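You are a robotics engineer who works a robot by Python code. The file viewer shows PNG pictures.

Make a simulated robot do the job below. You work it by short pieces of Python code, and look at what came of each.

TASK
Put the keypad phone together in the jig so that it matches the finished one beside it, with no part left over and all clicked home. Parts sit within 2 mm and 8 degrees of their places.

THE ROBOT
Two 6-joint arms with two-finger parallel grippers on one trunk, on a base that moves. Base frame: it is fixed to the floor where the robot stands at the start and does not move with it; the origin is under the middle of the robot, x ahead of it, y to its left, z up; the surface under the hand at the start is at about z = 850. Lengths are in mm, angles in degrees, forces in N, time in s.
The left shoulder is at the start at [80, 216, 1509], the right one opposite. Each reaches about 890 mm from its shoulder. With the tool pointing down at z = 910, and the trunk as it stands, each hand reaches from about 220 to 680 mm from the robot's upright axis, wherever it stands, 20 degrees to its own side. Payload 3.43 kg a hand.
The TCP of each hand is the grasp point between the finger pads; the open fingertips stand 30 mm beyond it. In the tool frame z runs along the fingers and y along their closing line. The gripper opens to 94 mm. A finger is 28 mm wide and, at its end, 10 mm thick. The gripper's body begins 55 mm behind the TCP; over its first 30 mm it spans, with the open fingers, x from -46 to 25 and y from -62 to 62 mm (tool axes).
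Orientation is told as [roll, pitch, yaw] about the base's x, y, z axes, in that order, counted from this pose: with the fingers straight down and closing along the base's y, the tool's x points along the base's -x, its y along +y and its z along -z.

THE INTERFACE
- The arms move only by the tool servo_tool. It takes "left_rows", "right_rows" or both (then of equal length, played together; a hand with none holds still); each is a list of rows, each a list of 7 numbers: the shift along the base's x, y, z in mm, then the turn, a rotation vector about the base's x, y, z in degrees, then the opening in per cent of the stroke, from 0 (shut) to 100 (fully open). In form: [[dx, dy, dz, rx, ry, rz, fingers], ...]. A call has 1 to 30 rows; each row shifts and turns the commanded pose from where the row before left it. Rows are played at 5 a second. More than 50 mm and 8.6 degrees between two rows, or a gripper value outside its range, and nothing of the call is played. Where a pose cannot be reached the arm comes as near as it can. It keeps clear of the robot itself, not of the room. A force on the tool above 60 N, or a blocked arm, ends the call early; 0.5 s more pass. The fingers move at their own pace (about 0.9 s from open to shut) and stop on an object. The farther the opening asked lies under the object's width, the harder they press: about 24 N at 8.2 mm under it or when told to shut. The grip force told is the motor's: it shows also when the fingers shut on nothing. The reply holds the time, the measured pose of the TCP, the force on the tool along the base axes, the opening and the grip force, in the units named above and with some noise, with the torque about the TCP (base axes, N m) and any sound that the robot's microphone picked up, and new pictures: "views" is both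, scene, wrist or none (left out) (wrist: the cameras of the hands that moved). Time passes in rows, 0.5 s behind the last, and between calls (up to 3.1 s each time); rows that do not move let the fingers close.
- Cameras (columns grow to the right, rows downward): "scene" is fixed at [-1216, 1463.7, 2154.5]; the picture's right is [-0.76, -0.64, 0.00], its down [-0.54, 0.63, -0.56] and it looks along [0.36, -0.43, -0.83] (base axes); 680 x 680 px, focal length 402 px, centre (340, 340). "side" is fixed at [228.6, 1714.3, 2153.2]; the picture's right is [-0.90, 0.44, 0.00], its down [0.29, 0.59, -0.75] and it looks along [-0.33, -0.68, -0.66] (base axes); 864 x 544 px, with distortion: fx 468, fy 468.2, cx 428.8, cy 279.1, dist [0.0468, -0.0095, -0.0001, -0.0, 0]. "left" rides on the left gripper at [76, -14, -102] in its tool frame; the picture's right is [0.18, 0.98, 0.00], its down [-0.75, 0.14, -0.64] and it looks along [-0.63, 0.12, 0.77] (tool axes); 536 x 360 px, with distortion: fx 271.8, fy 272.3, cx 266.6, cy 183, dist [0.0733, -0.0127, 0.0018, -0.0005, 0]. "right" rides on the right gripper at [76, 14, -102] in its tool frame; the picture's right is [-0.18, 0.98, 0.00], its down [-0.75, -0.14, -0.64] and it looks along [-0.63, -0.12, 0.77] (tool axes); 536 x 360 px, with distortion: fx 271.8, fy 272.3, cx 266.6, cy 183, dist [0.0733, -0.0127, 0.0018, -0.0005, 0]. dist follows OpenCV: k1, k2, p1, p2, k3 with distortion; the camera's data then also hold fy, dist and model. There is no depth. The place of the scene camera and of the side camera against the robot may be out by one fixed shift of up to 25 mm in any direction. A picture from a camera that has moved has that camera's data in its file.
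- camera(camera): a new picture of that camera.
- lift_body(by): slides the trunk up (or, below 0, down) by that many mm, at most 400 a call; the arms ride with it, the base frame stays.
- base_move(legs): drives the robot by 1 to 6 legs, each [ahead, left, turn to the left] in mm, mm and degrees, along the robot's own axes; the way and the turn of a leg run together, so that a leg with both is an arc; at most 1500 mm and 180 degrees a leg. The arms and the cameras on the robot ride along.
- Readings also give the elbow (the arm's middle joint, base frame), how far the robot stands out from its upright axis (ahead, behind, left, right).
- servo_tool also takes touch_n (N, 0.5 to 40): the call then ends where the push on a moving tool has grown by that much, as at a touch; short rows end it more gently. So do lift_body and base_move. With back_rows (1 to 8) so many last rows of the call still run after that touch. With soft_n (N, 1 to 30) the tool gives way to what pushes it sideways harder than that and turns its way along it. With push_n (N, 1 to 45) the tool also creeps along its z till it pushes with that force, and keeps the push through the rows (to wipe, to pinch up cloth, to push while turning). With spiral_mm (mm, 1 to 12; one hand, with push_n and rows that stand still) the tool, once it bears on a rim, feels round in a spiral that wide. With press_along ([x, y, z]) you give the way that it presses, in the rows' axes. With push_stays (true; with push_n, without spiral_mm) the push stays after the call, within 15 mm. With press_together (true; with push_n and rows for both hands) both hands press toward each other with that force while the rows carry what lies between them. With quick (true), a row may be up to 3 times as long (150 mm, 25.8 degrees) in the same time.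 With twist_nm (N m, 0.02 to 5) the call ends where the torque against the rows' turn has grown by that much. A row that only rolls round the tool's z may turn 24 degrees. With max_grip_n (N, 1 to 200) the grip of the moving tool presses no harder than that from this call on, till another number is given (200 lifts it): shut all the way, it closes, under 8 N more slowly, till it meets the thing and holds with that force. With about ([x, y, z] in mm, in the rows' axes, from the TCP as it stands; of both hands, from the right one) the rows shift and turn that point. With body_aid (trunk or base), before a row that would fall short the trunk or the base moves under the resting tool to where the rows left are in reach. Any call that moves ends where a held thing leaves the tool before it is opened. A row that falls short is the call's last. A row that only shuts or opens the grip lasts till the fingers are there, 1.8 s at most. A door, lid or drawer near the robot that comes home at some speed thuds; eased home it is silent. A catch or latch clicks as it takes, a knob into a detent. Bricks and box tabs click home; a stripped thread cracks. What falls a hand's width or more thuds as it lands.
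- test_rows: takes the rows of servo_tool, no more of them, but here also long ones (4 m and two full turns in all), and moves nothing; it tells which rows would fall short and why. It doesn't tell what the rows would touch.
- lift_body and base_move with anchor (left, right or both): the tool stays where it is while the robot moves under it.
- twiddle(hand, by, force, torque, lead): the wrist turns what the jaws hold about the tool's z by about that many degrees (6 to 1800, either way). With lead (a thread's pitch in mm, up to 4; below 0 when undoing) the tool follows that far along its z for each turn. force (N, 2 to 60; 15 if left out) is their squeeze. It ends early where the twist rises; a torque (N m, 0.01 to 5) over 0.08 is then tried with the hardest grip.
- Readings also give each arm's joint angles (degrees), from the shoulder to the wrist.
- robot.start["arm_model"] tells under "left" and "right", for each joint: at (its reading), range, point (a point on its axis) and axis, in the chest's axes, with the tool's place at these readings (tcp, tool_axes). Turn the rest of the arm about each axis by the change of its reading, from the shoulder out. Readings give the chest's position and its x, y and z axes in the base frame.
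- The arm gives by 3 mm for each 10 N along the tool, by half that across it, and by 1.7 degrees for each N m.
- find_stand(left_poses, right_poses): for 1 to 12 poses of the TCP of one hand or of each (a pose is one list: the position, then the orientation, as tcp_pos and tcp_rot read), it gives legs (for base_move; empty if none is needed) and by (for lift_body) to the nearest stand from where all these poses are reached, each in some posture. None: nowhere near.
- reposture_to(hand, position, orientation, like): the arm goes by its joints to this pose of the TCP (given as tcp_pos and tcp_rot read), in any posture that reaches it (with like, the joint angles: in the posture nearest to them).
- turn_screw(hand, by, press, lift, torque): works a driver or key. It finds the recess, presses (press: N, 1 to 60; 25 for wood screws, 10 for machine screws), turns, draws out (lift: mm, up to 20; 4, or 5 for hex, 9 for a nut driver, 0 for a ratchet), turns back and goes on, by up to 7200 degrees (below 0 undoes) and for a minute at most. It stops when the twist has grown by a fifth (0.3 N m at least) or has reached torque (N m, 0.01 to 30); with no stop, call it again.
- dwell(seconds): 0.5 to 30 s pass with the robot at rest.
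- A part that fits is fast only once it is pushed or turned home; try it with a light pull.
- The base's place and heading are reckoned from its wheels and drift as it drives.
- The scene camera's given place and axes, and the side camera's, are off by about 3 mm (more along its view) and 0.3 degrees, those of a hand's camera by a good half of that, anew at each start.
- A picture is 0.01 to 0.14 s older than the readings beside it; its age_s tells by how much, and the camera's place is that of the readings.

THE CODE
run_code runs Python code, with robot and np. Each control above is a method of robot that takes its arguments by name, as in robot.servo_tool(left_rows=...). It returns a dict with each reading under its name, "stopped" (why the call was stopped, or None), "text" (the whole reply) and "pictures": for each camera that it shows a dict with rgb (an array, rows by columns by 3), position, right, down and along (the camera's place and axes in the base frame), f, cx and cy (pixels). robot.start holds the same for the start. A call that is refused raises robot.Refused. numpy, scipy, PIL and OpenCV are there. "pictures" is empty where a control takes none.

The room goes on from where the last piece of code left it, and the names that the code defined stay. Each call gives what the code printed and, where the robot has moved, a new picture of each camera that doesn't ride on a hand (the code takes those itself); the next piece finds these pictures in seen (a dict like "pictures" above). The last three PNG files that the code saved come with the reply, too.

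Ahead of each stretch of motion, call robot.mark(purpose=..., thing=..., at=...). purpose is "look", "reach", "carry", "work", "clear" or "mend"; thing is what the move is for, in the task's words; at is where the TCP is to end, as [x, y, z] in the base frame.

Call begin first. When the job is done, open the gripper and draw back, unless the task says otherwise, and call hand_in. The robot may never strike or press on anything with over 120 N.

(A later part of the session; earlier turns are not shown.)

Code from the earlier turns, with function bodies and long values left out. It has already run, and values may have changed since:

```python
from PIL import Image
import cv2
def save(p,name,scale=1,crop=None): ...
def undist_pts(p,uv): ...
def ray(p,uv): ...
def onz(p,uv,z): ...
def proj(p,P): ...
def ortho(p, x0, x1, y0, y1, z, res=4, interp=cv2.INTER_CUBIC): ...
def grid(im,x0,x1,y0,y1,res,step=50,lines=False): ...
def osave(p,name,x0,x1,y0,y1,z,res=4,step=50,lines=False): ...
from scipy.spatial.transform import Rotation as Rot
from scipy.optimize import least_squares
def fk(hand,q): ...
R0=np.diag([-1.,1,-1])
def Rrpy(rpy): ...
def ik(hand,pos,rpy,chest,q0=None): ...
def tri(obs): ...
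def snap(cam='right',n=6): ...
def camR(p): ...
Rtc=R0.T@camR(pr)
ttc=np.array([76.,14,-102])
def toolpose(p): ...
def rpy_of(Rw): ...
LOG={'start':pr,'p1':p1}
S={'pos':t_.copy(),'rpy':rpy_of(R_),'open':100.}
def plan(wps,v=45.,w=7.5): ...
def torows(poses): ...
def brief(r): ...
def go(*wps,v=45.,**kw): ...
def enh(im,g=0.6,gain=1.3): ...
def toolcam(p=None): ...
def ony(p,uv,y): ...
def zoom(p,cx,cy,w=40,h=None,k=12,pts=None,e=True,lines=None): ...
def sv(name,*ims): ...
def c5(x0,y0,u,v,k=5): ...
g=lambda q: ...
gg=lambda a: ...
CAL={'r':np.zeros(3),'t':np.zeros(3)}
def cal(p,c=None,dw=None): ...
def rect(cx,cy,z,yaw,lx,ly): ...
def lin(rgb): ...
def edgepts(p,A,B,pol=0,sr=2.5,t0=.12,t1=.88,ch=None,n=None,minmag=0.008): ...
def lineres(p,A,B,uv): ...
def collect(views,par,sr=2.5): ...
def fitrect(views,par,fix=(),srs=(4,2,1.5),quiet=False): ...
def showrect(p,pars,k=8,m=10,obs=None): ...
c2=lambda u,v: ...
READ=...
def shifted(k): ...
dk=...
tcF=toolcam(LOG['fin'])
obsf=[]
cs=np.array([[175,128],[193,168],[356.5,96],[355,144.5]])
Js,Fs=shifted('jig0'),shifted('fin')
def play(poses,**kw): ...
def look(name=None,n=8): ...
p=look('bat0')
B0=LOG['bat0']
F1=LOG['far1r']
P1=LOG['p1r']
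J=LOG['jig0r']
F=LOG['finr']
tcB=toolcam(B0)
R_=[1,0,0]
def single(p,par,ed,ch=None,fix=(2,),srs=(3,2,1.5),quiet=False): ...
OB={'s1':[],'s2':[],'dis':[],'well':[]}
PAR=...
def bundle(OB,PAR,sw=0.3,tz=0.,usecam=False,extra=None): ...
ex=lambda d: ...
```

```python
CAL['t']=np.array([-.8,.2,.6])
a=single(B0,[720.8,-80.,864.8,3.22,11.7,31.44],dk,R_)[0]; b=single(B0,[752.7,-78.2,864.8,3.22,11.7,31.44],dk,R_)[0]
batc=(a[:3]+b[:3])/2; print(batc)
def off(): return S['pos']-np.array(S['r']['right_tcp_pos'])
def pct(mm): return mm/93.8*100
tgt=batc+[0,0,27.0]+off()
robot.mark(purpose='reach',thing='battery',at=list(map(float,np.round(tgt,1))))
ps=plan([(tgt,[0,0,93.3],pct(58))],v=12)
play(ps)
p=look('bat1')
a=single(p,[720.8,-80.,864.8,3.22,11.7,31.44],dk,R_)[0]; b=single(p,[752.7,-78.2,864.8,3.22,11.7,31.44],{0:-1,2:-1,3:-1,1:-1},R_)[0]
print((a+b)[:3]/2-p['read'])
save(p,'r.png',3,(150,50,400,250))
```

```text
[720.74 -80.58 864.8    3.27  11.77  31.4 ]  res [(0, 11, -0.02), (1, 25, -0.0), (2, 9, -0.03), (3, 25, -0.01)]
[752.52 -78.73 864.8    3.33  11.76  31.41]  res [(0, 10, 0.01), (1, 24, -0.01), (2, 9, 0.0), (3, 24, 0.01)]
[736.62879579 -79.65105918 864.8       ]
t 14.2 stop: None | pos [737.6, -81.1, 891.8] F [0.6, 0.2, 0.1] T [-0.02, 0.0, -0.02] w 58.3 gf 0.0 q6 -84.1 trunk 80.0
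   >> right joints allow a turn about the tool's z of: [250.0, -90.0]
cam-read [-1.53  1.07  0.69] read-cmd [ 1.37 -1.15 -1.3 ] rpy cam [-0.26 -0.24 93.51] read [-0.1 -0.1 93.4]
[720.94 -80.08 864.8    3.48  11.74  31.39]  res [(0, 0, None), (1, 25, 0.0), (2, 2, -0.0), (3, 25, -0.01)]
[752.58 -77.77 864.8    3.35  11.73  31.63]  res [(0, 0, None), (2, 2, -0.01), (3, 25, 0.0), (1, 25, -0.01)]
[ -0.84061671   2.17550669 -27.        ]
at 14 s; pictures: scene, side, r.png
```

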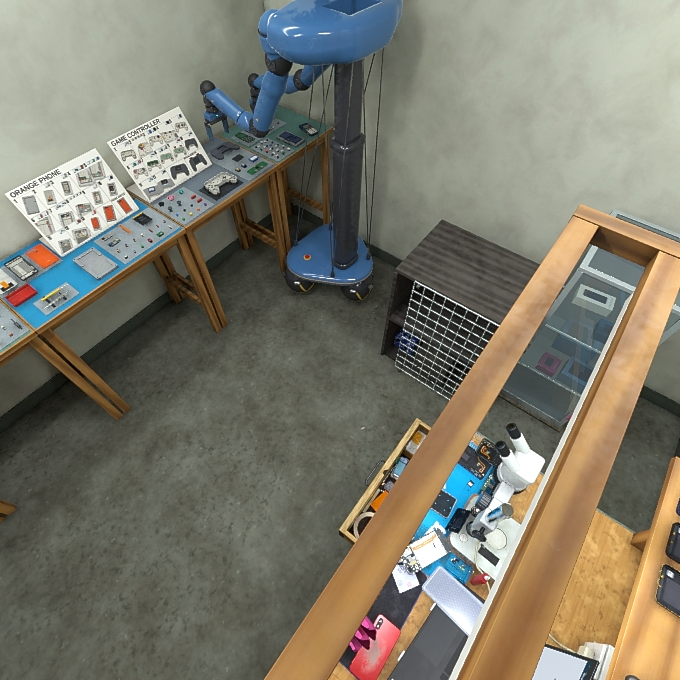

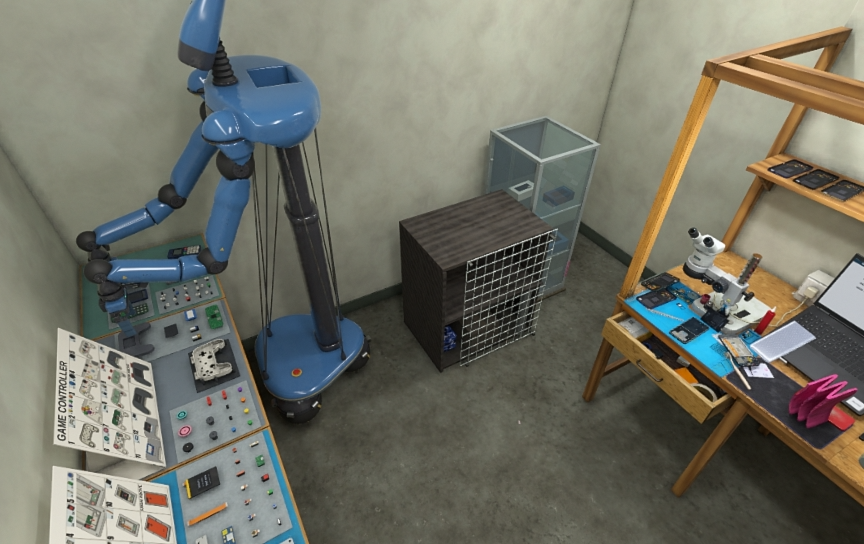

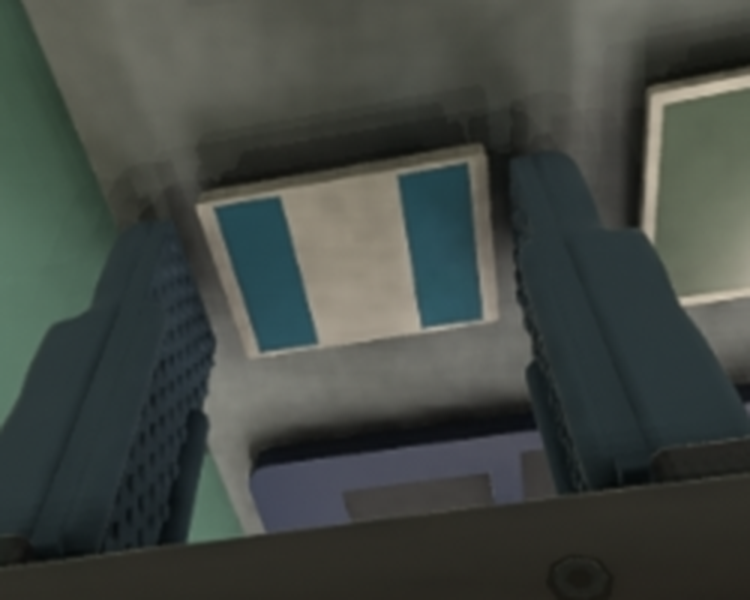

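```python
def withrot(p,rpy):
    q=dict(p); t,Rw=toolpose(p); Rn=Rrpy(rpy); q['position']=t+Rn@ttc; q['right'],q['down'],q['along']=(Rn@Rtc).T; return q
B1=LOG['bat1']
for nm,p in[('B0',B0),('B1',B1)]:
    for mode in ['camrot','readrot','cmdrot']:
        q=p if mode=='camrot' else withrot(p,p['readrot'] if mode=='readrot' else [0,0,93.3])
        a=single(q,[720.8,-80.,864.8,3.22,11.7,31.44],dk,R_,srs=(5,3,1.5),quiet=True)[0]; b=single(q,[752.7,-78.2,864.8,3.22,11.7,31.44],dk,R_,srs=(5,3,1.5),quiet=True)[0]
        print(nm,mode,np.round((a+b)/2,2),round(np.linalg.norm(a[:2]-b[:2]),2))
r=S['r']; print(r['text'])
ch=np.array(r['chest position']); CA=np.array(r['chest axes']).T
t,Rw,_=fk('right',r['right_joint angles']); print(ch+CA@t, rpy_of(CA@Rw), B1['tcp_cam'],B1['read'])
```

```text
B0 camrot [736.63 -79.65 864.8    3.3   11.77  31.4 ] 31.83
B0 readrot [736.63 -79.73 864.8    3.21  11.77  31.38] 31.83
B0 cmdrot [736.7  -79.58 864.8    3.19  11.77  31.44] 31.84
B1 camrot [736.93 -81.7  864.8    3.38  11.74  31.31] 31.72
B1 readrot [736.85 -81.77 864.8    3.29  11.74  31.26] 31.71
B1 cmdrot [736.8  -81.82 864.8    3.2   11.73  31.23] 31.7
t: 14.2
left_tcp_pos: [655.8, 277.6, 991.7]
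left_tcp_rot: [0.1, -0.1, 0.1]
left_force: [0.3, 1.1, -0.1]
left_wrist_torque: [0.01, 0.0, 0.02]
left_gripper_width: 94.0
left_finger_force: 0.0
left_joint angles: [7.7, 21.4, 0.0, 92.2, 0.0, -113.6, -7.7]
left_elbow: [351.2, 235.5, 1104.8]
right_tcp_pos: [737.6, -81.1, 891.8]
right_tcp_rot: [-0.1, -0.1, 93.4]
right_force: [0.6, 0.2, 0.1]
right_wrist_torque: [-0.02, 0.0, -0.02]
right_gripper_width: 58.3
right_finger_force: 0.0
right_joint angles: [-14.0, 38.0, 0.0, 46.3, 0.1, -84.1, -79.5]
right_elbow: [433.2, -155.5, 1166.6]
right joints allow a turn about the tool's z of: [250.0, -90.0]
trunk travel left (down, up): [-760.0, 80.0]
robot x, y, heading: [108.8, -1.0, -0.0]
stands out: [678.0, 374.0, 341.0, 304.0]
chest position: [107.0, -0.6, 1426.4]
chest axes: [[1.0, -0.0009, -0.0002], [0.0009, 1.0, 0.0], [0.0002, 0.0, 1.0]]
[734.97210418 -79.57867653 890.43706997] [-0.18424556 -0.13390407 93.44854984] [736.06748773 -80.03129729 892.48510195] [737.6 -81.1 891.8]
at 14 s; pictures: none, as the robot has not moved
```

```python
def grip(mm,**kw):
    return play([(S['pos'].copy(),S['rpy'].copy(),pct(mm))],**kw)
grip(42)
pg=look('bat2')
print(S['r']['right_gripper_width'])
assert 45<S['r']['right_gripper_width']<52
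robot.mark(purpose='carry',thing='battery',at=[481,-85,896])
o=S['open']; c=S['pos']
go((c+[-3,0,14],[0,0,93.3],o),(c+[-30,0,28],[0,0,93.3],o),([510,-85,921],[0,0,93.4],o),([481,-85,909],[0,0,93.4],o))
p=look('bat3'); save(p,'r.png',2)
osave(dict(cal(p),rgb=enh(p['rgb'])),'o1.png',400,570,-140,-20,864,6,10)
```

```text
t 15.2 stop: None | pos [737.5, -81.5, 892.2] F [-0.2, -0.4, 0.0] T [0.03, -0.02, -0.01] w 49.2 gf 19.1 q6 -84.3 trunk 80.0
   >> right joints allow a turn about the tool's z of: [250.0, -90.0]
cam-read [-1.56  1.12  0.74] read-cmd [ 1.27 -1.55 -0.9 ] rpy cam [-0.25 -0.21 93.51] read [-0.1 -0.1 93.4]
49.2
t 17.1 stop: None | pos [480.9, -85.2, 909.2] F [0.0, -0.4, 0.1] T [-0.02, 0.05, 0.03] w 49.2 gf 19.0 q6 -105.3 trunk 80.0
   >> right joints allow a turn about the tool's z of: [240.0, -100.0]
cam-read [-0.24  0.24 -0.3 ] read-cmd [-0.1 -0.2  0.2] rpy cam [-0.16 -0.12 93.46] read [-0.1 -0.1 93.4]
at 17 s; pictures: scene, side, r.png, o1.png
```

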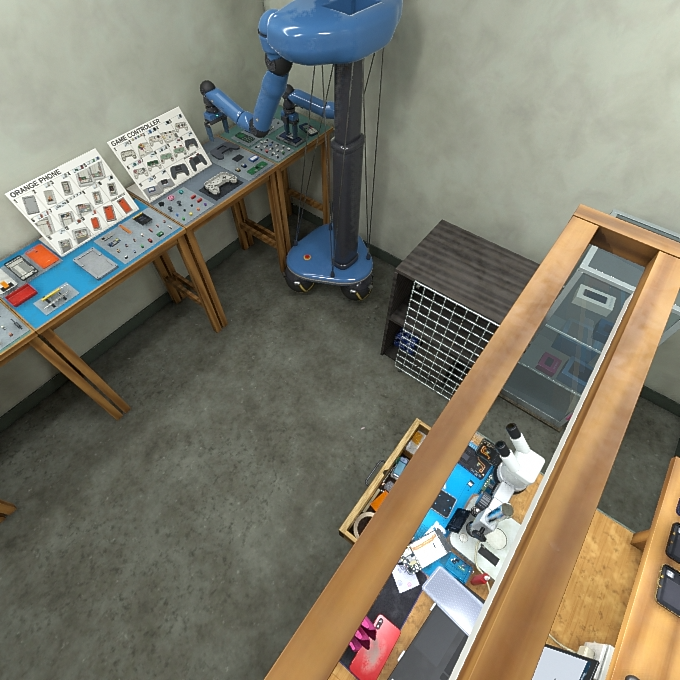

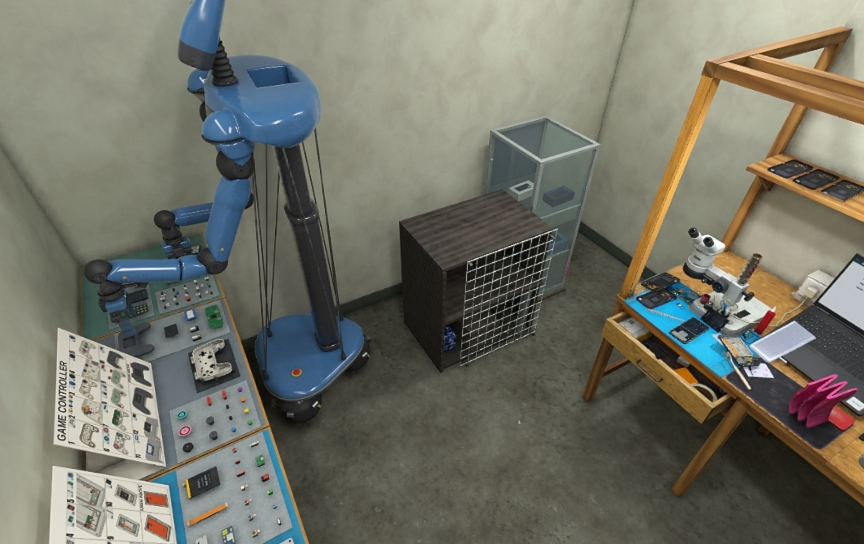

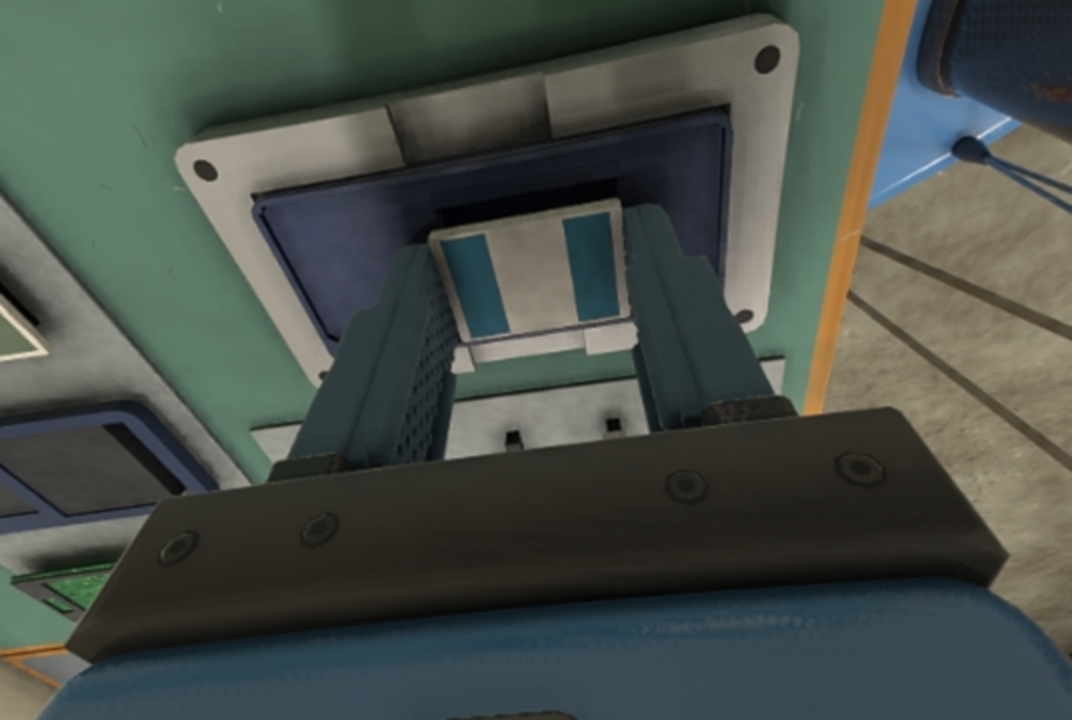

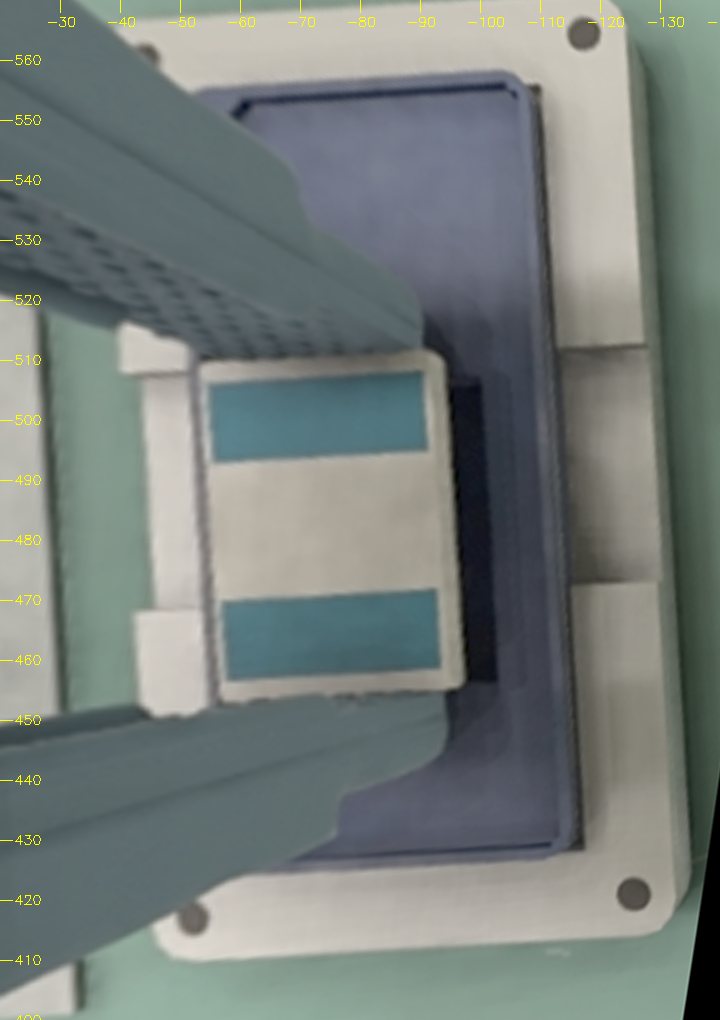

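```python
B3=LOG['bat3']
print('held battery'); 
zt=B3['read'][2]-27.2
a=single(B3,[465.3,-86.5,zt,3.4,11.7,31.4],dk,R_,srs=(5,3,1.5))[0]; b=single(B3,[497,-84.7,zt,3.4,11.7,31.4],dk,R_,srs=(5,3,1.5))[0]
print((a+b)/2,np.linalg.norm(a[:2]-b[:2]), (a+b)[:3]/2-B3['read'])
print('outer in B0/F1')
bo,_=single(B0,[736.6,-79.6,864.8,3.3,49.3,34],{1:1,2:1,3:1,0:1},srs=(1.5,1.2))
single(F1,[735.3,-80.4,864.5,3.3,49.3,34],{1:1,2:1,3:1,0:1},srs=(1.5,1.2))
print('well')
w0,_=single(J,[480.8,-85.2,863.5,3.5,50.5,34.8],dk)
w,ow=single(B3,[481,-85.2,863.5,3.4,50.5,34.8],{0:-1,1:(-1,.02,.1),3:(-1,.9,.98)},fix=(2,5),srs=(3,2))
sv('a.png',zoom(B3,265,125,130,90,8,pts=np.concatenate([o[2] for o in ow])))
# screws
def blob(p,uv,r=7,dark=True):
    g_=lin(p['rgb']).mean(2); uv=np.array(uv,float)
    for it in range(4):
        Y,X=np.mgrid[int(uv[1])-r-2:int(uv[1])+r+3,int(uv[0])-r-2:int(uv[0])+r+3]; G=g_[Y,X]; m=np.hypot(X-uv[0],Y-uv[1])<=r
        lo,hi=np.percentile(G[m],[8,80] if dark else [20,92]); w=np.clip(((hi-G) if dark else (G-lo))/(hi-lo)*2-.5,0,1)*m
        uv=np.array([(w*X).sum(),(w*Y).sum()])/w.sum()
    return uv
SCR={'FR':[(B3,blob(B3,(102,85),8)),(J,blob(J,(255,211),5))],'NR':[(B3,blob(B3,(383,29),9)),(J,blob(J,(184,32),8))],'FL':[(J,blob(J,(339,196),5)),(F,blob(F,(508,179),6))]}
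for k,v in SCR.items(): print(k,[np.round(u,2) for _,u in v],tri([(cal(p),u) for p,u in v]))
```

```text
held battery
[464.99 -85.87 882.     3.17  11.8   31.55]  res [(0, 12, -0.01), (1, 26, 0.02), (2, 10, -0.0), (3, 26, 0.01)]
[496.86 -83.85 882.     3.27  11.82  31.57]  res [(0, 11, -0.02), (1, 25, -0.0), (2, 10, -0.01), (3, 25, -0.0)]
[480.92545726 -84.86189993 882.           3.21907769  11.80907203
  31.55981541] 31.927023200080832 [ 2.54572627e-02  3.38100075e-01 -2.72000000e+01]
outer in B0/F1
[736.55 -79.62 864.8    3.37  49.5   33.68]  res [(1, 26, 0.0), (2, 40, 0.0), (3, 27, 0.01), (0, 46, 0.0)]
[735.19 -80.43 864.5    3.33  49.62  34.05]  res [(1, 21, -0.0), (2, 27, -0.01), (3, 24, 0.01), (0, 27, 0.02)]
well
[480.78 -85.26 863.5    3.58  50.5   34.82]  res [(0, 34, 0.01), (1, 24, 0.01), (2, 35, -0.02), (3, 28, -0.01)]
[480.22 -84.28 863.5    3.17  49.81  34.8 ]  res [(0, 46, -0.02), (1, 3, -0.17), (3, 3, -0.03)]
FR [array([102.26,  84.83]), array([254.86, 210.67])] (array([ 565.11660932, -117.05647561,  861.82702996]), [0.56, 0.56])
NR [array([383.09,  29.34]), array([183.69,  32.37])] (array([ 420.82289203, -125.51055123,  863.39134959]), [0.08, 0.08])
FL [array([339.27, 195.94]), array([507.83, 179.42])] (array([561.14885667, -43.36229466, 860.83015265]), [0.19, 0.19])
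at 17 s; pictures: a.png
```

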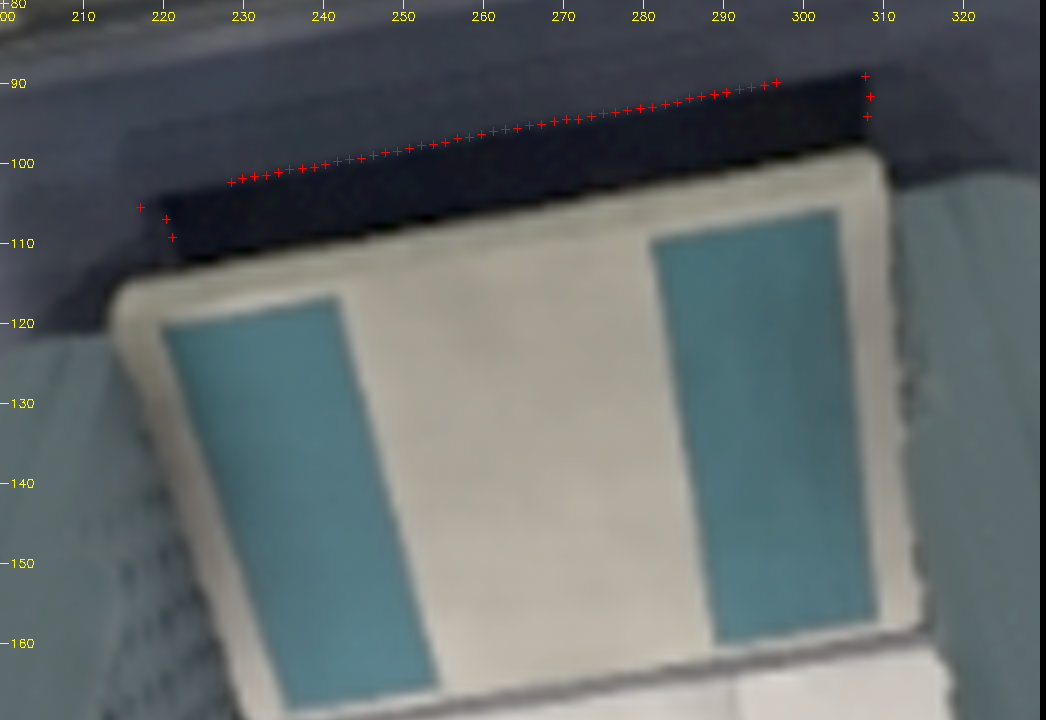

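```python
PH={'o':np.array([489.5,-84.7]),'yaw':3.35}
def Rz(a): return Rot.from_euler('z',a,degrees=True).as_matrix()
def ph2w(P): P=np.asarray(P,float); return P@Rz(PH['yaw']).T+np.r_[PH['o'],0]
def w2ph(P): return (np.asarray(P,float)-np.r_[PH['o'],0])@Rz(PH['yaw'])
def inph(q):
    q=dict(q); q['position']=w2ph(q['position'])
    for k in['right','down','along']: q[k]=np.asarray(q[k])@Rz(PH['yaw'])
    return q
def og(q,x0,x1,y0,y1,z,res,step=10,e=True,lines=False):
    if e: q=dict(q,rgb=enh(q['rgb']))
    return grid(ortho(q,x0,x1,y0,y1,z,res),x0,x1,y0,y1,res,step,lines)
sv('a.png',og(inph(cal(J)),-90,90,-50,50,862.3,6),og(inph(cal(B3)),-90,90,-50,50,862.3,6))
sv('b.png',og(inph(cal(F)),-90,90,-50,50,862.3,6))
```

```text
at 17 s; pictures: a.png, b.png
```

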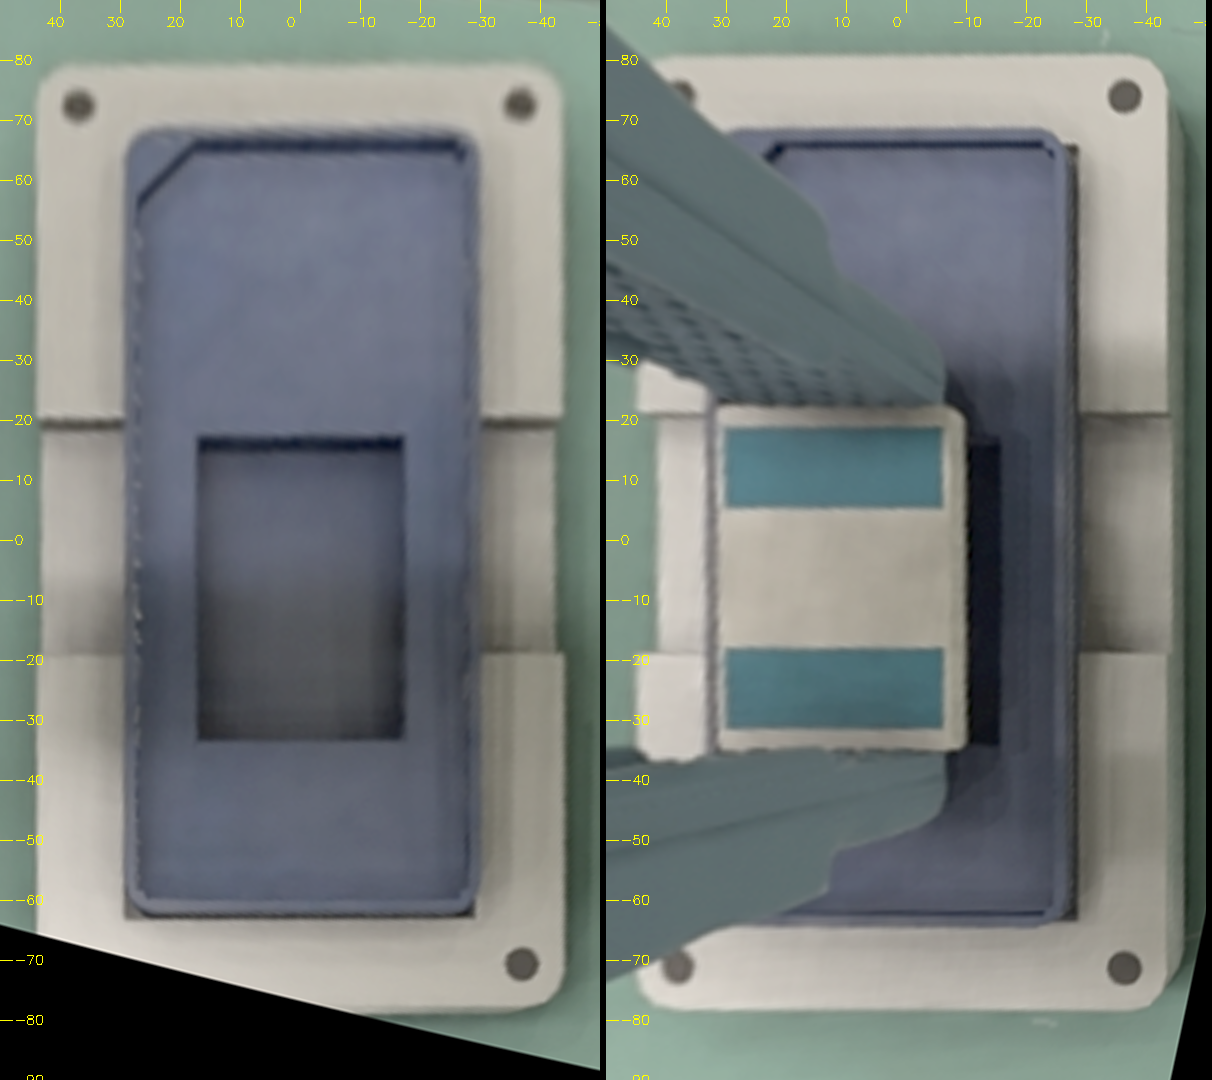

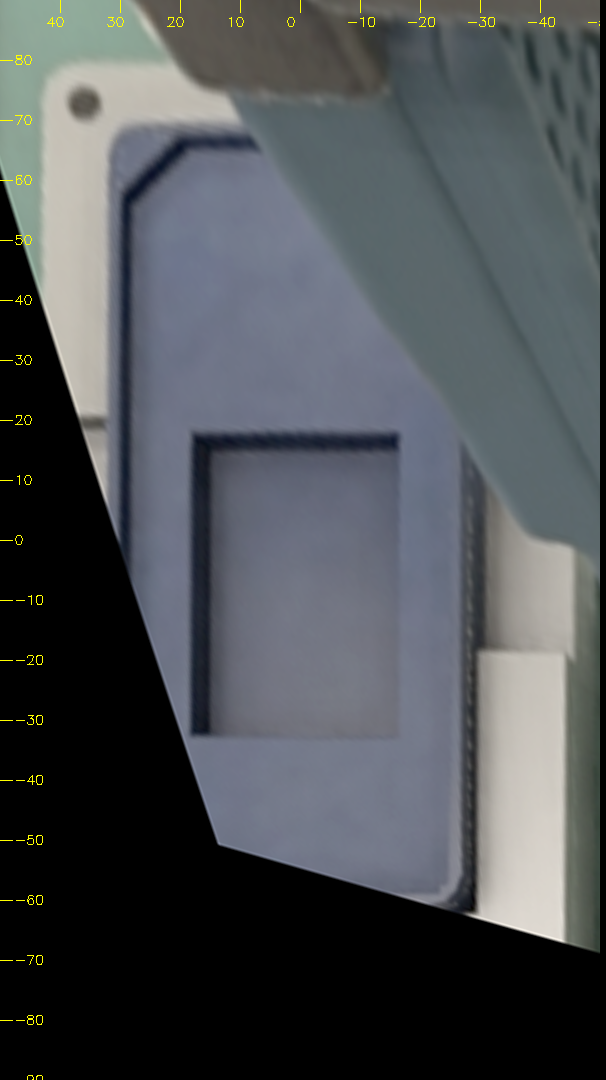

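```python
def box(x0,x1,y0,y1,z0,z1): return np.array([[x,y,z] for x in(x0,x1) for y in(y0,y1) for z in(z0,z1)],float)
def toolcal(p): 
    q=dict(p); q['position']=ttc+CAL['t']; q['right'],q['down'],q['along']=Rtc.T; return q
def occl(p,held=None):
    m=np.zeros((360,536),np.uint8); q=toolcal(p); h=p['open']/2
    cv2.fillPoly(m,[np.array([[0,360],[30,320],[78,246],[447,199],[507,276],[536,330],[536,360]])],1)
    bs=[]
    for sg in(-1,1):
        bs+=[box(-15,15.5,sg*h,sg*(h+11),5,30.3),box(-17,18,sg*(h-1),sg*(h+19),-40,14),box(-20,22,sg*(h-1),sg*(h+22),-55,-30)]
    if held is not None: bs.append(held)
    for b in bs: cv2.fillConvexPoly(m,cv2.convexHull(np.round(proj(q,b)).astype(np.int32)),1)
    return cv2.dilate(m,np.ones((7,7),np.uint8))>0
M={'zj':862.3,'ju':79.,'jv':44.,'nu':20.,'su':72.,'sv':36.8,'zf':863.2,'wu0':-34.,'wu1':16.5,'wv':17.3,'zr':865.5,'ru':62.,'rv':26.5,'ou':64.,'ov':28.5,'pu':64.,'pv':29.}
def seg(u0,v0,u1,v1,z): return np.array([[u0,v0,z],[u1,v1,z]],float)
# segments run counter-clockwise round the thing (its inside on the left); pol>0: inside brighter
FEAT={
'j_far':(lambda m:seg(m['ju'],-35,m['ju'],35,m['zj']),1),
'j_near':(lambda m:seg(-m['ju'],35,-m['ju'],-35,m['zj']),1),
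'j_R1':(lambda m:seg(23,-m['jv'],70,-m['jv'],m['zj']),1),'j_R0':(lambda m:seg(-70,-m['jv'],-23,-m['jv'],m['zj']),1),
'j_L1':(lambda m:seg(70,m['jv'],23,m['jv'],m['zj']),1),'j_L0':(lambda m:seg(-23,m['jv'],-70,m['jv'],m['zj']),1),
'n_R1':(lambda m:seg(m['nu'],-32,m['nu'],-42,m['zj']),1),'n_L1':(lambda m:seg(m['nu'],42,m['nu'],34,m['zj']),1),
'n_R0':(lambda m:seg(-m['nu'],-42,-m['nu'],-32,m['zj']),1),'n_L0':(lambda m:seg(-m['nu'],34,-m['nu'],42,m['zj']),1),
'w_R':(lambda m:seg(m['wu0']+2,-m['wv'],m['wu1']-2,-m['wv'],m['zf']),-1),'w_L':(lambda m:seg(m['wu1']-2,m['wv'],m['wu0']+2,m['wv'],m['zf']),-1),
'w_far':(lambda m:seg(m['wu1'],-16,m['wu1'],15,m['zf']),-1),'w_near':(lambda m:seg(m['wu0'],15,m['wu0'],-16,m['zf']),-1),
'r_far':(lambda m:seg(m['ru'],-22,m['ru'],15,m['zr']),-1),'r_near':(lambda m:seg(-m['ru'],22,-m['ru'],-22,m['zr']),-1),
'r_L':(lambda m:seg(50,m['rv'],-55,m['rv'],m['zr']),-1),
'o_far':(lambda m:seg(m['ou'],-22,m['ou'],22,m['zr']),-1),'o_near':(lambda m:seg(-m['ou'],22,-m['ou'],-22,m['zr']),-1),
'o_L':(lambda m:seg(57,m['ov'],-57,m['ov'],m['zr']),-1),'o_R':(lambda m:seg(-57,-m['ov'],57,-m['ov'],m['zr']),-1),
}
PTS={'sFR':(lambda m:np.array([m['su'],-m['sv'],m['zj']+.1]),2.8,True),'sFL':(lambda m:np.array([m['su'],m['sv'],m['zj']+.1]),2.8,True),
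     'sNR':(lambda m:np.array([-m['su'],-m['sv'],m['zj']+.1]),2.8,True),'sNL':(lambda m:np.array([-m['su'],m['sv'],m['zj']+.1]),2.8,True)}
def posed(p,d):
    """camera of p with the tool's pose corrected by d=(dt,dr about the TCP), in the base frame"""
    q=cal(p); Rd=Rot.from_rotvec(np.radians(d[3:6])).as_matrix(); t=p['tcp']
    q['position']=t+d[:3]+Rd@(q['position']-t)
    for k in['right','down','along']: q[k]=Rd@q[k]
    q['T']=t+d[:3]; q['TR']=Rd@p['R']; return q
def pblob(q,P,rad,dark,ch=None):
    """centre of a round spot, found in a rectified patch"""
    P=P.copy(); res=6; h=rad*1.6
    for it in range(3):
        o=ortho(q,P[0]-h,P[0]+h,P[1]-h,P[1]+h,P[2],res).astype(float); G=o.mean(2) if ch is None else o@np.array(ch,float)
        xs=P[0]+h-(np.arange(G.shape[0])+.5)/res; ys=P[1]+h-(np.arange(G.shape[1])+.5)/res; X,Y=np.meshgrid(xs,ys,indexing='ij')
        m=np.hypot(X-P[0],Y-P[1])<h
        lo,hi=np.percentile(G[m],[12,75] if dark else [25,88]); w=np.clip(((hi-G) if dark else (G-lo))/(hi-lo+1e-6)*2.5-.75,0,1)*m
        if w.sum()<5 or hi-lo<15: return None
        P[:2]=(w*X).sum()/w.sum(),(w*Y).sum()/w.sum()
    return proj(q,P)[0]
def observe(p,d,names,m,sr,mask):
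    q=inph(posed(p,d)); ob=[]
    vis=lambda uv:np.array([(3<u<532 and 3<v<356 and not mask[int(round(v)),int(round(u))]) for u,v in uv],bool)
    for nme in names:
        if nme in FEAT:
            A,B=FEAT[nme][0](m); uv=edgepts(q,A,B,FEAT[nme][1],sr,0,1,ch=FEAT[nme][2] if len(FEAT[nme])>2 else None)
            if len(uv): uv=uv[vis(uv)]
            if len(uv)>=3: ob.append((nme,uv))
        else:
            f_,rad,dark=PTS[nme][:3]; P=f_(m); ring=proj(q,P+rad*.9*np.array([[1,0,0],[-1,0,0],[0,1,0],[0,-1,0]]))
            if vis(ring).all():
                uv=pblob(q,P,rad,dark)
                if uv is not None: ob.append((nme,uv))
    return ob
def obres(q,ob,m):
    out=[]
    for nme,uv in ob:
        if nme in FEAT:
            A,B=FEAT[nme][0](m); e=lineres(q,A,B,uv)
            e=np.sign(e)*np.sqrt(2*.4**2*(np.sqrt(1+(e/.4)**2)-1))
            out.append(e/np.sqrt(len(uv))/np.hypot(.15,.4/np.sqrt(len(uv))))
        else: out.append((proj(q,PTS[nme][0](m))[0]-uv)/.15)
    return out
SIG=np.array([.7,.7,.7,.12,.12,.12])
def BA(views,free,frame=False,srs=(3.5,2,1.5),show=True):
    """views: list of dict(p,names,held)"""
    for v in views: v.setdefault('d',np.zeros(6)); v['mask']=occl(v['p'],v.get('held'))
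    for sr in srs:
        for v in views: v['ob']=observe(v['p'],v['d'],v['names'],M,sr,v['mask'])
        x0=np.r_[[M[k] for k in free],PH['o'],PH['yaw'],np.concatenate([v['d'] for v in views])]; n=len(free)
        def f(x):
            m=dict(M); m.update(zip(free,x[:n])); PH['o']=x[n:n+2].copy(); PH['yaw']=x[n+2]
            res=[(x[:n]-x0[:n])/10,(x[n:n+3]-x0[n:n+3])*(.1 if frame else 1e3)]
            for i,v in enumerate(views):
                d=x[n+3+6*i:n+9+6*i]; res+=[d/SIG]+obres(inph(posed(v['p'],d)),v['ob'],m)
            return np.concatenate(res)
        r=least_squares(f,x0,x_scale=1.,loss='soft_l1',f_scale=1.5); x=r.x; f(x)
        if not frame: PH['o']=x0[n:n+2].copy(); PH['yaw']=x0[n+2]
        M.update(zip(free,map(float,x[:n])))
        for i,v in enumerate(views): v['d']=x[n+3+6*i:n+9+6*i].copy()
    Cv=np.linalg.inv(r.jac.T@r.jac); sd=np.sqrt(np.diag(Cv))
    if show:
        if free: print({k:(round(M[k],2),round(float(sd[i]),2)) for i,k in enumerate(free)},np.round(PH['o'],2),round(PH['yaw'],2))
        for i,v in enumerate(views):
            q=inph(posed(v['p'],v['d']))
            print(' d',np.round(v['d'],2),'sd',np.round(sd[n+3+6*i:n+6+6*i],2),[(nm,np.round(np.median(lineres(q,*FEAT[nm][0](M),uv)) if nm in FEAT else proj(q,PTS[nm][0](M))[0]-uv,2).tolist()) for nm,uv in v['ob']])
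    return views
PH['o']=np.array([490.3,-84.7])
JIG=['j_far','j_near','j_R1','j_R0','j_L1','j_L0','n_R1','n_L1','n_R0','n_L0','sFR','sFL','sNR','sNL']
batbox=box(-18,18,-25,25,26.5,33)
VJ=dict(p=J,names=JIG+['w_R','w_L','w_far','w_near','r_far','o_far','o_L','o_R'])
VF=dict(p=F,names=['j_far','j_R0','j_L1','n_R0','sFL','w_L','w_far','r_far','r_L','o_far','o_L'])
V3=dict(p=B3,names=JIG+['w_R','r_far','r_near','o_far','o_near'],held=batbox)
BA([VJ,VF,V3],[k for k in M if k not in('pu','pv')],True)
def showv(v,k=2):
    q=inph(posed(v['p'],v['d'])); pts=np.concatenate([np.reshape(uv,(-1,2)) for _,uv in v['ob']])
    im=v['p']['rgb'].copy(); im[v['mask']]//=2
    o=zoom(im,268,120,536,240,k)
    for u,w_ in pts: cv2.circle(o,(int((u+.5)*k),int((w_+.5)*k)),1,(255,0,0),-1)
    return o
Image.fromarray(np.vstack([showv(v) for v in(VJ,V3)])).save('a.png')
```

```text
{'zj': (862.89, 1.19), 'ju': (78.45, 0.53), 'jv': (43.72, 0.29), 'nu': (19.87, 0.14), 'su': (71.54, 0.48), 'sv': (36.8, 0.25), 'zf': (864.85, 1.19), 'wu0': (-35.01, 0.28), 'wu1': (15.26, 0.22), 'wv': (17.3, 0.13), 'zr': (867.38, 1.19), 'ru': (61.9, 0.44), 'rv': (27.01, 0.32), 'ou': (63.76, 0.46), 'ov': (28.99, 0.22)} [490.42 -84.78] 3.35
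 d [ 0.14 -0.2   0.39  0.08 -0.08 -0.09] sd [0.48 0.61 0.58] [('j_far', -0.03), ('j_near', -0.02), ('j_R1', 0.04), ('j_R0', 0.2), ('j_L1', 0.05), ('j_L0', 0.13), ('n_R1', 0.25), ('n_L1', 0.3), ('n_R0', 0.06), ('n_L0', -0.24), ('sFR', [-0.03, 0.0]), ('sFL', [0.1, 0.0]), ('sNR', [-0.03, -0.09]), ('w_R', -0.08), ('w_L', 0.02), ('w_far', -0.0), ('w_near', -0.01), ('r_far', 1.27), ('o_far', -0.15), ('o_L', 0.02), ('o_R', 0.0)]
 d [-0.23  0.23  0.51  0.07 -0.03  0.08] sd [0.51 0.55 0.63] [('j_R0', -0.03), ('j_L1', -0.04), ('n_R0', -0.0), ('w_L', 0.02), ('w_far', 0.01), ('r_L', 0.01), ('o_L', -0.07)]
 d [ 0.08 -0.03 -1.33  0.15  0.07  0.03] sd [0.53 0.45 0.59] [('j_far', -0.0), ('j_near', 0.03), ('j_R1', -0.06), ('j_R0', -0.11), ('j_L0', -0.2), ('n_R1', 0.01), ('n_L1', -0.06), ('n_R0', 0.02), ('n_L0', -0.41), ('sFR', [0.14, 0.0]), ('sNR', [0.0, 0.01]), ('w_R', -0.03), ('r_far', -0.19), ('r_near', -0.01), ('o_far', 0.08), ('o_near', 0.03)]
at 17 s; pictures: a.png
```

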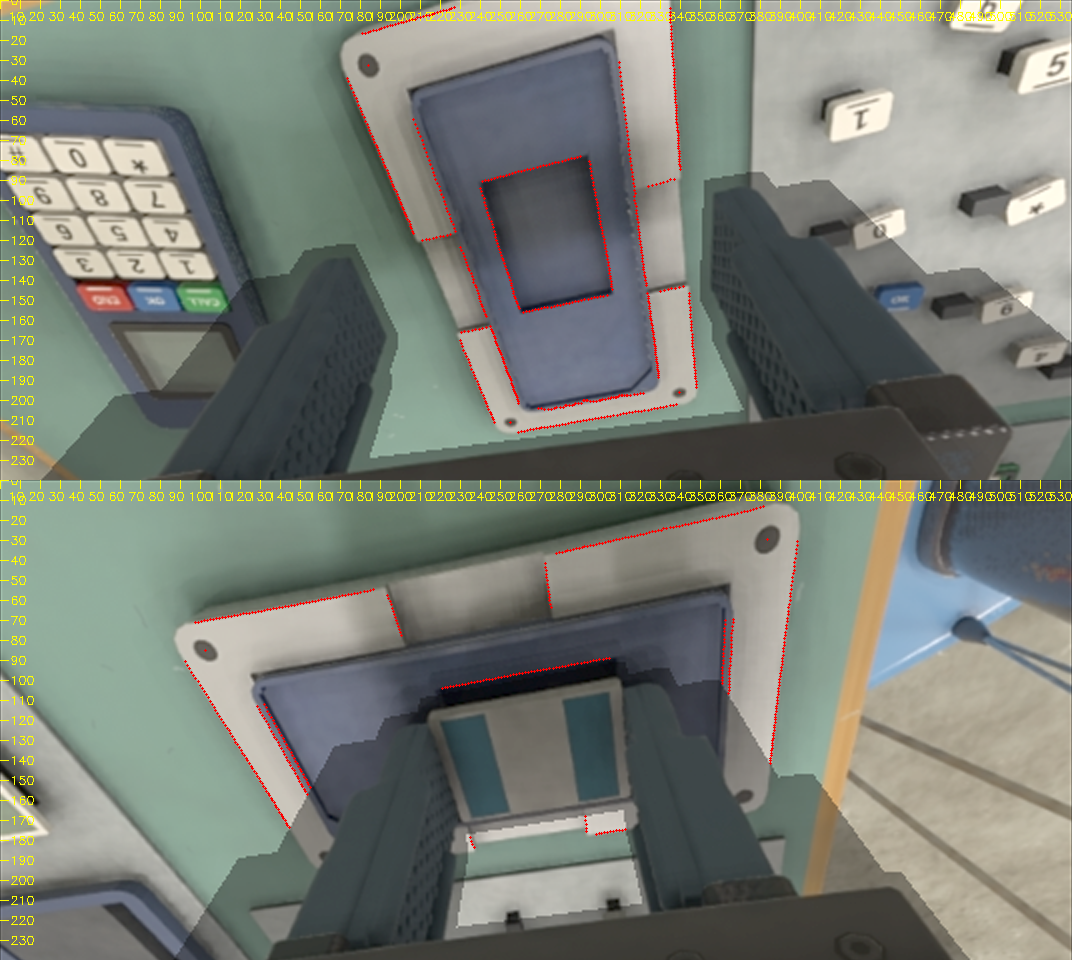

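```python
M.update(su=72.,sv=37.)
VJ['names'].remove('r_far')
BA([VJ,VF,V3],[k for k in M if k not in('pu','pv','su','sv')],True)
def toolview(p):
    """camera in a tool-fixed frame whose axes equal the base's at yaw 0 (z up, origin at the TCP)"""
    q=toolcal(p); q['position']=R0@q['position']
    for k in['right','down','along']: q[k]=R0@q[k]
    return q
def fitq(q,par,ed,ch=None,fix=(2,),srs=(3,2,1.5),quiet=False):
    par=np.array(par,float); fr=[i for i in range(6) if i not in fix]
    for sr in srs:
        C=rect(*par); obs=[]
        for e,o in ed.items():
            for oo in (o if isinstance(o,list) else [o]):
                oo=oo if isinstance(oo,tuple) else (oo,.12,.88)
                obs.append((e,edgepts(q,C[e],C[(e+1)%4],oo[0],sr,oo[1],oo[2],ch)))
        def f(x):
            a=par.copy(); a[fr]=x; C=rect(*a)
            return np.concatenate([lineres(q,C[e],C[(e+1)%4],uv) for e,uv in obs]+[1e-3*(x-par[fr])])
        par[fr]=least_squares(f,par[fr],loss='soft_l1',f_scale=.3).x
    C=rect(*par)
    if not quiet: print(np.round(par,2),' res',[(e,len(uv),round(float(np.median(lineres(q,C[e],C[(e+1)%4],uv))),2) if len(uv) else None) for e,uv in obs])
    return par,obs
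tv=toolview(B3)
a=fitq(tv,[.5,16,-27.9,0,31.7,11.8],dk,R_)[0]; b=fitq(tv,[.5,-16,-27.9,0,31.7,11.8],dk,R_)[0]
hb=(a+b)/2; print(hb,np.linalg.norm(a[:2]-b[:2]),np.degrees(np.arctan2(-(a-b)[0],(a-b)[1])))
q=posed(B3,V3['d']); Bw=q['T']+q['TR']@R0@hb[:3]
print('tool',q['T'],rpy_of(q['TR']),'battery top in phone frame',w2ph(Bw),'well',(M['wu0']+M['wu1'])/2,M['zf'])
```

```text
{'zj': (861.95, 0.6), 'ju': (78.93, 0.08), 'jv': (43.97, 0.06), 'nu': (19.98, 0.06), 'zf': (863.91, 0.61), 'wu0': (-35.22, 0.15), 'wu1': (15.36, 0.19), 'wv': (17.39, 0.07), 'zr': (866.29, 0.63), 'ru': (64.25, 0.14), 'rv': (29.17, 0.28), 'ou': (64.24, 0.15), 'ov': (29.21, 0.1)} [490.84 -84.45] 3.35
 d [-0.05  0.18  0.49  0.09 -0.11 -0.09] sd [0.45 0.44 0.59] [('j_far', 0.02), ('j_near', -0.02), ('j_R1', 0.06), ('j_R0', 0.2), ('j_L1', 0.06), ('j_L0', 0.16), ('n_R1', 0.24), ('n_L1', 0.27), ('n_R0', 0.04), ('n_L0', -0.21), ('sFR', [0.01, -0.01]), ('sFL', [0.05, -0.02]), ('sNR', [-0.03, -0.14]), ('w_R', -0.06), ('w_L', 0.05), ('w_far', 0.0), ('w_near', -0.01), ('o_far', -0.04), ('o_L', -0.0), ('o_R', -0.0)]
 d [-0.31 -0.05  0.43  0.06 -0.03  0.08] sd [0.5  0.46 0.62] [('j_R0', -0.05), ('j_L1', -0.09), ('n_R0', 0.03), ('w_L', -0.0), ('w_far', -0.0), ('r_L', 0.01), ('o_L', -0.03)]
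 d [ 0.36 -0.12 -1.4   0.11  0.07  0.03] sd [0.45 0.43 0.6 ] [('j_far', -0.04), ('j_near', 0.05), ('j_R1', -0.07), ('j_R0', -0.13), ('j_L0', -0.22), ('n_R1', 0.04), ('n_L1', -0.01), ('n_R0', -0.02), ('n_L0', -0.49), ('sFR', [0.07, 0.03]), ('sNR', [-0.0, 0.03]), ('w_R', -0.04), ('r_far', 0.04), ('r_near', -0.02), ('o_far', 0.06), ('o_near', -0.0)]
[  0.66  16.   -27.9   -0.29  31.69  11.87]  res [(0, 26, 0.02), (1, 10, 0.0), (2, 26, 0.01), (3, 12, -0.0)]
[  0.71 -16.09 -27.9   -0.17  31.69  11.87]  res [(0, 25, -0.0), (1, 10, -0.01), (2, 25, -0.0), (3, 11, -0.02)]
[  0.68537968  -0.04270422 -27.9         -0.22963085  31.69219945
  11.86977018] 32.09071427608889 0.08329166514535413
tool [481.25999838 -85.32375691 907.80305235] [-0.09580374 -0.23474232 93.48472476] battery top in phone frame [-9.52846485e+00  4.89410214e-01  8.79906205e+02] well -9.92645613837215 863.9080231845454
at 17 s; pictures: none, as the robot has not moved
```

```python
M.update(ru=62.,rv=27.)
def loc(p,names=None,held=None,d0=None,show=True):
    v=dict(p=p,names=names or JIG,held=held)
    if d0 is not None: v['d']=np.array(d0,float)
    BA([v],[],False,show=show); q=posed(p,v['d']); v['q']=q
    print(' true tool (phone frame)',np.round(w2ph(q['T']),2),'rpy',np.round(rpy_of(q['TR']),2),' true-cmd',np.round(q['T']-p['cmd'],2))
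    return v
def heldpos(v,h): q=v['q']; return w2ph(q['T']+q['TR']@R0@np.array(h[:3]))
dl=Rz(PH['yaw'])@np.array([-.4,-.49,-9.])
go((S['pos']+dl,S['rpy'],S['open']),v=8)
p=look('bat4'); v=loc(p,held=batbox); print(heldpos(v,hb))
save(enh(p['rgb']),'r.png',4,(170,60,370,200))
```

```text
t 18.1 stop: None | pos [481.8, -85.6, 899.8] F [-0.2, 0.7, -0.2] T [-0.02, -0.03, 0.0] w 49.2 gf 19.4 q6 -103.7 trunk 80.0
   >> right joints allow a turn about the tool's z of: [240.0, -100.0]
cam-read [-2.21 -0.8  -0.94] read-cmd [ 1.17 -0.09 -0.2 ] rpy cam [-8.000e-02 -1.000e-01  9.348e+01] read [-0.1 -0.1 93.4]
 d [-0.49 -0.19 -1.12  0.15  0.06  0.01] sd [0.09 0.08 0.09] [('j_far', -0.06), ('j_near', 0.05), ('j_R1', -0.09), ('j_R0', -0.09), ('j_L0', -0.17), ('n_R1', -0.05), ('n_L1', 0.02), ('n_R0', 0.03), ('n_L0', -0.52), ('sFR', [0.13, 0.04]), ('sNR', [0.03, -0.01])]
 true tool (phone frame) [-9.5900e+00 -7.8000e-01  8.9868e+02] rpy [-2.000e-02 -2.500e-01  9.349e+01]  true-cmd [ 0.68 -0.28 -1.32]
[-9.54180172e+00  2.85017584e-02  8.70779690e+02]
at 18 s; pictures: scene, side, r.png
```

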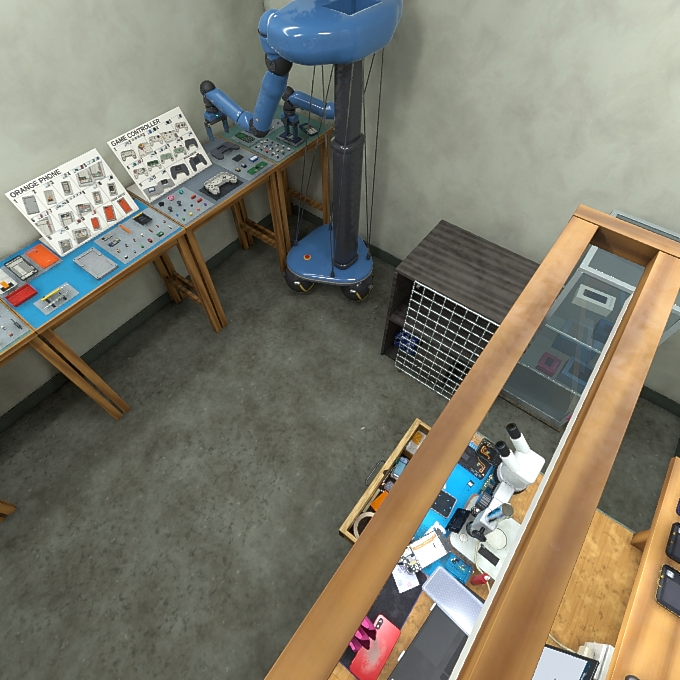

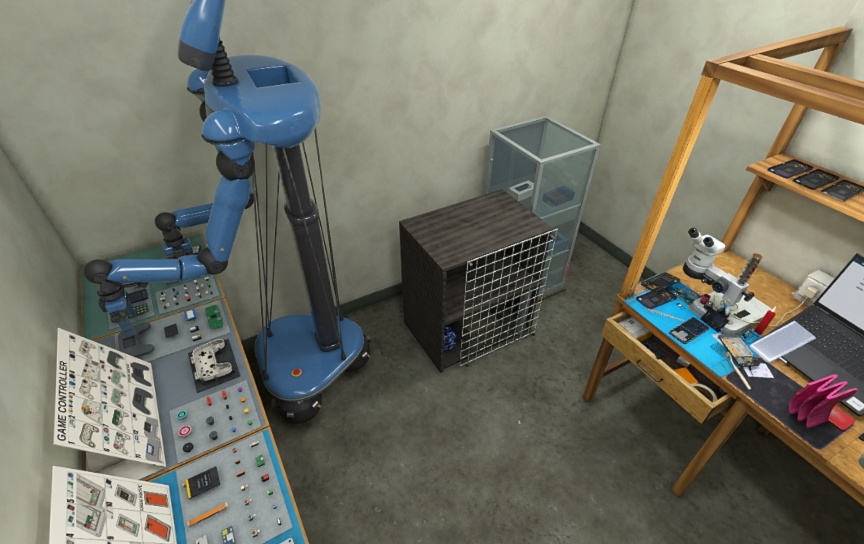

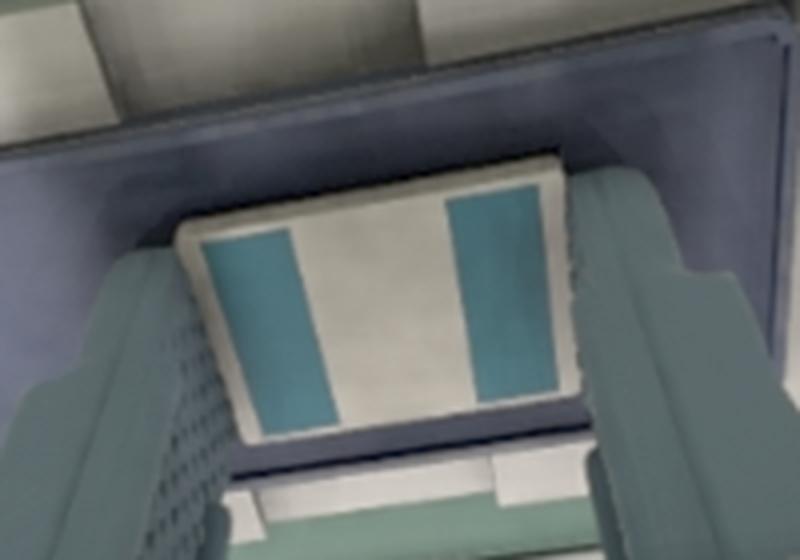

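```python
def lower(du,dv,dz,touch=4.,step=1.0,dyaw=0.):
    """side correction (phone frame) in the first row, then straight down in short rows until a touch"""
    c=S['pos']+Rz(PH['yaw'])@np.array([du,dv,0.]); n=int(np.ceil(dz/step)); rp=S['rpy']+[0,0,dyaw]
    zs=np.linspace(0,dz,n+1)[1:]; zs=np.r_[min(.3,zs[0]/2),zs]
    return play([(c-[0,0,z],rp,S['open']) for z in zs],touch_n=touch)
r=lower(-.45,0,5.8)
p=look('bat5'); v=loc(p,held=batbox); print(heldpos(v,hb))
tv=toolview(p);a=fitq(tv,[.5,16,-27.9,0,31.7,11.8],dk,R_)[0]; b=fitq(tv,[.5,-16,-27.9,0,31.7,11.8],dk,R_)[0]
save(enh(p['rgb']),'r.png',4,(170,60,370,200))
```

```text
t 20.0 stop: stopped in row 7 (right hand): the force on the tool changed by as much as was asked; the commanded pose now lies on the row's line, as far along as the tool got | pos [480.1, -85.7, 897.5] F [-0.5, -0.4, 2.5] T [-0.01, 0.03, 0.02] w 49.2 gf 19.2 q6 -103.2 trunk 80.0
   >> right joints allow a turn about the tool's z of: [240.0, -100.0] | stopped in row 7 (right hand): the force on the tool changed by as much as was asked; the commanded pose now lies on the row's line, as far along as the tool got
   cmd resynced
cam-read [ 0.4  -2.2  -1.05] read-cmd [0. 0. 0.] rpy cam [-0.1  -0.17 93.35] read [ 0.  -0.1 93.4]
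 d [ 1.02 -0.51 -1.78  0.1   0.08  0.1 ] sd [0.09 0.07 0.09] [('j_far', 0.03), ('j_near', 0.04), ('j_R1', -0.05), ('j_R0', -0.09), ('j_L0', -0.15), ('n_R1', 0.06), ('n_L1', 0.02), ('n_R0', -0.03), ('n_L0', -0.65), ('sFR', [0.1, 0.04]), ('sNR', [0.03, -0.03])]
 true tool (phone frame) [ -9.8   -1.19 895.72] rpy [-3.000e-02 -2.700e-01  9.345e+01]  true-cmd [ 1.02 -0.51 -1.78]
[-9.74660641e+00 -3.67079407e-01  8.67823362e+02]
[  0.66  16.   -27.9   -0.3   31.69  11.87]  res [(0, 26, 0.0), (1, 10, 0.01), (2, 26, 0.01), (3, 12, -0.0)]
[  0.7  -16.09 -27.9   -0.17  31.69  11.87]  res [(0, 25, 0.02), (1, 10, -0.0), (2, 25, -0.01), (3, 11, -0.02)]
at 20 s; pictures: scene, side, r.png
```

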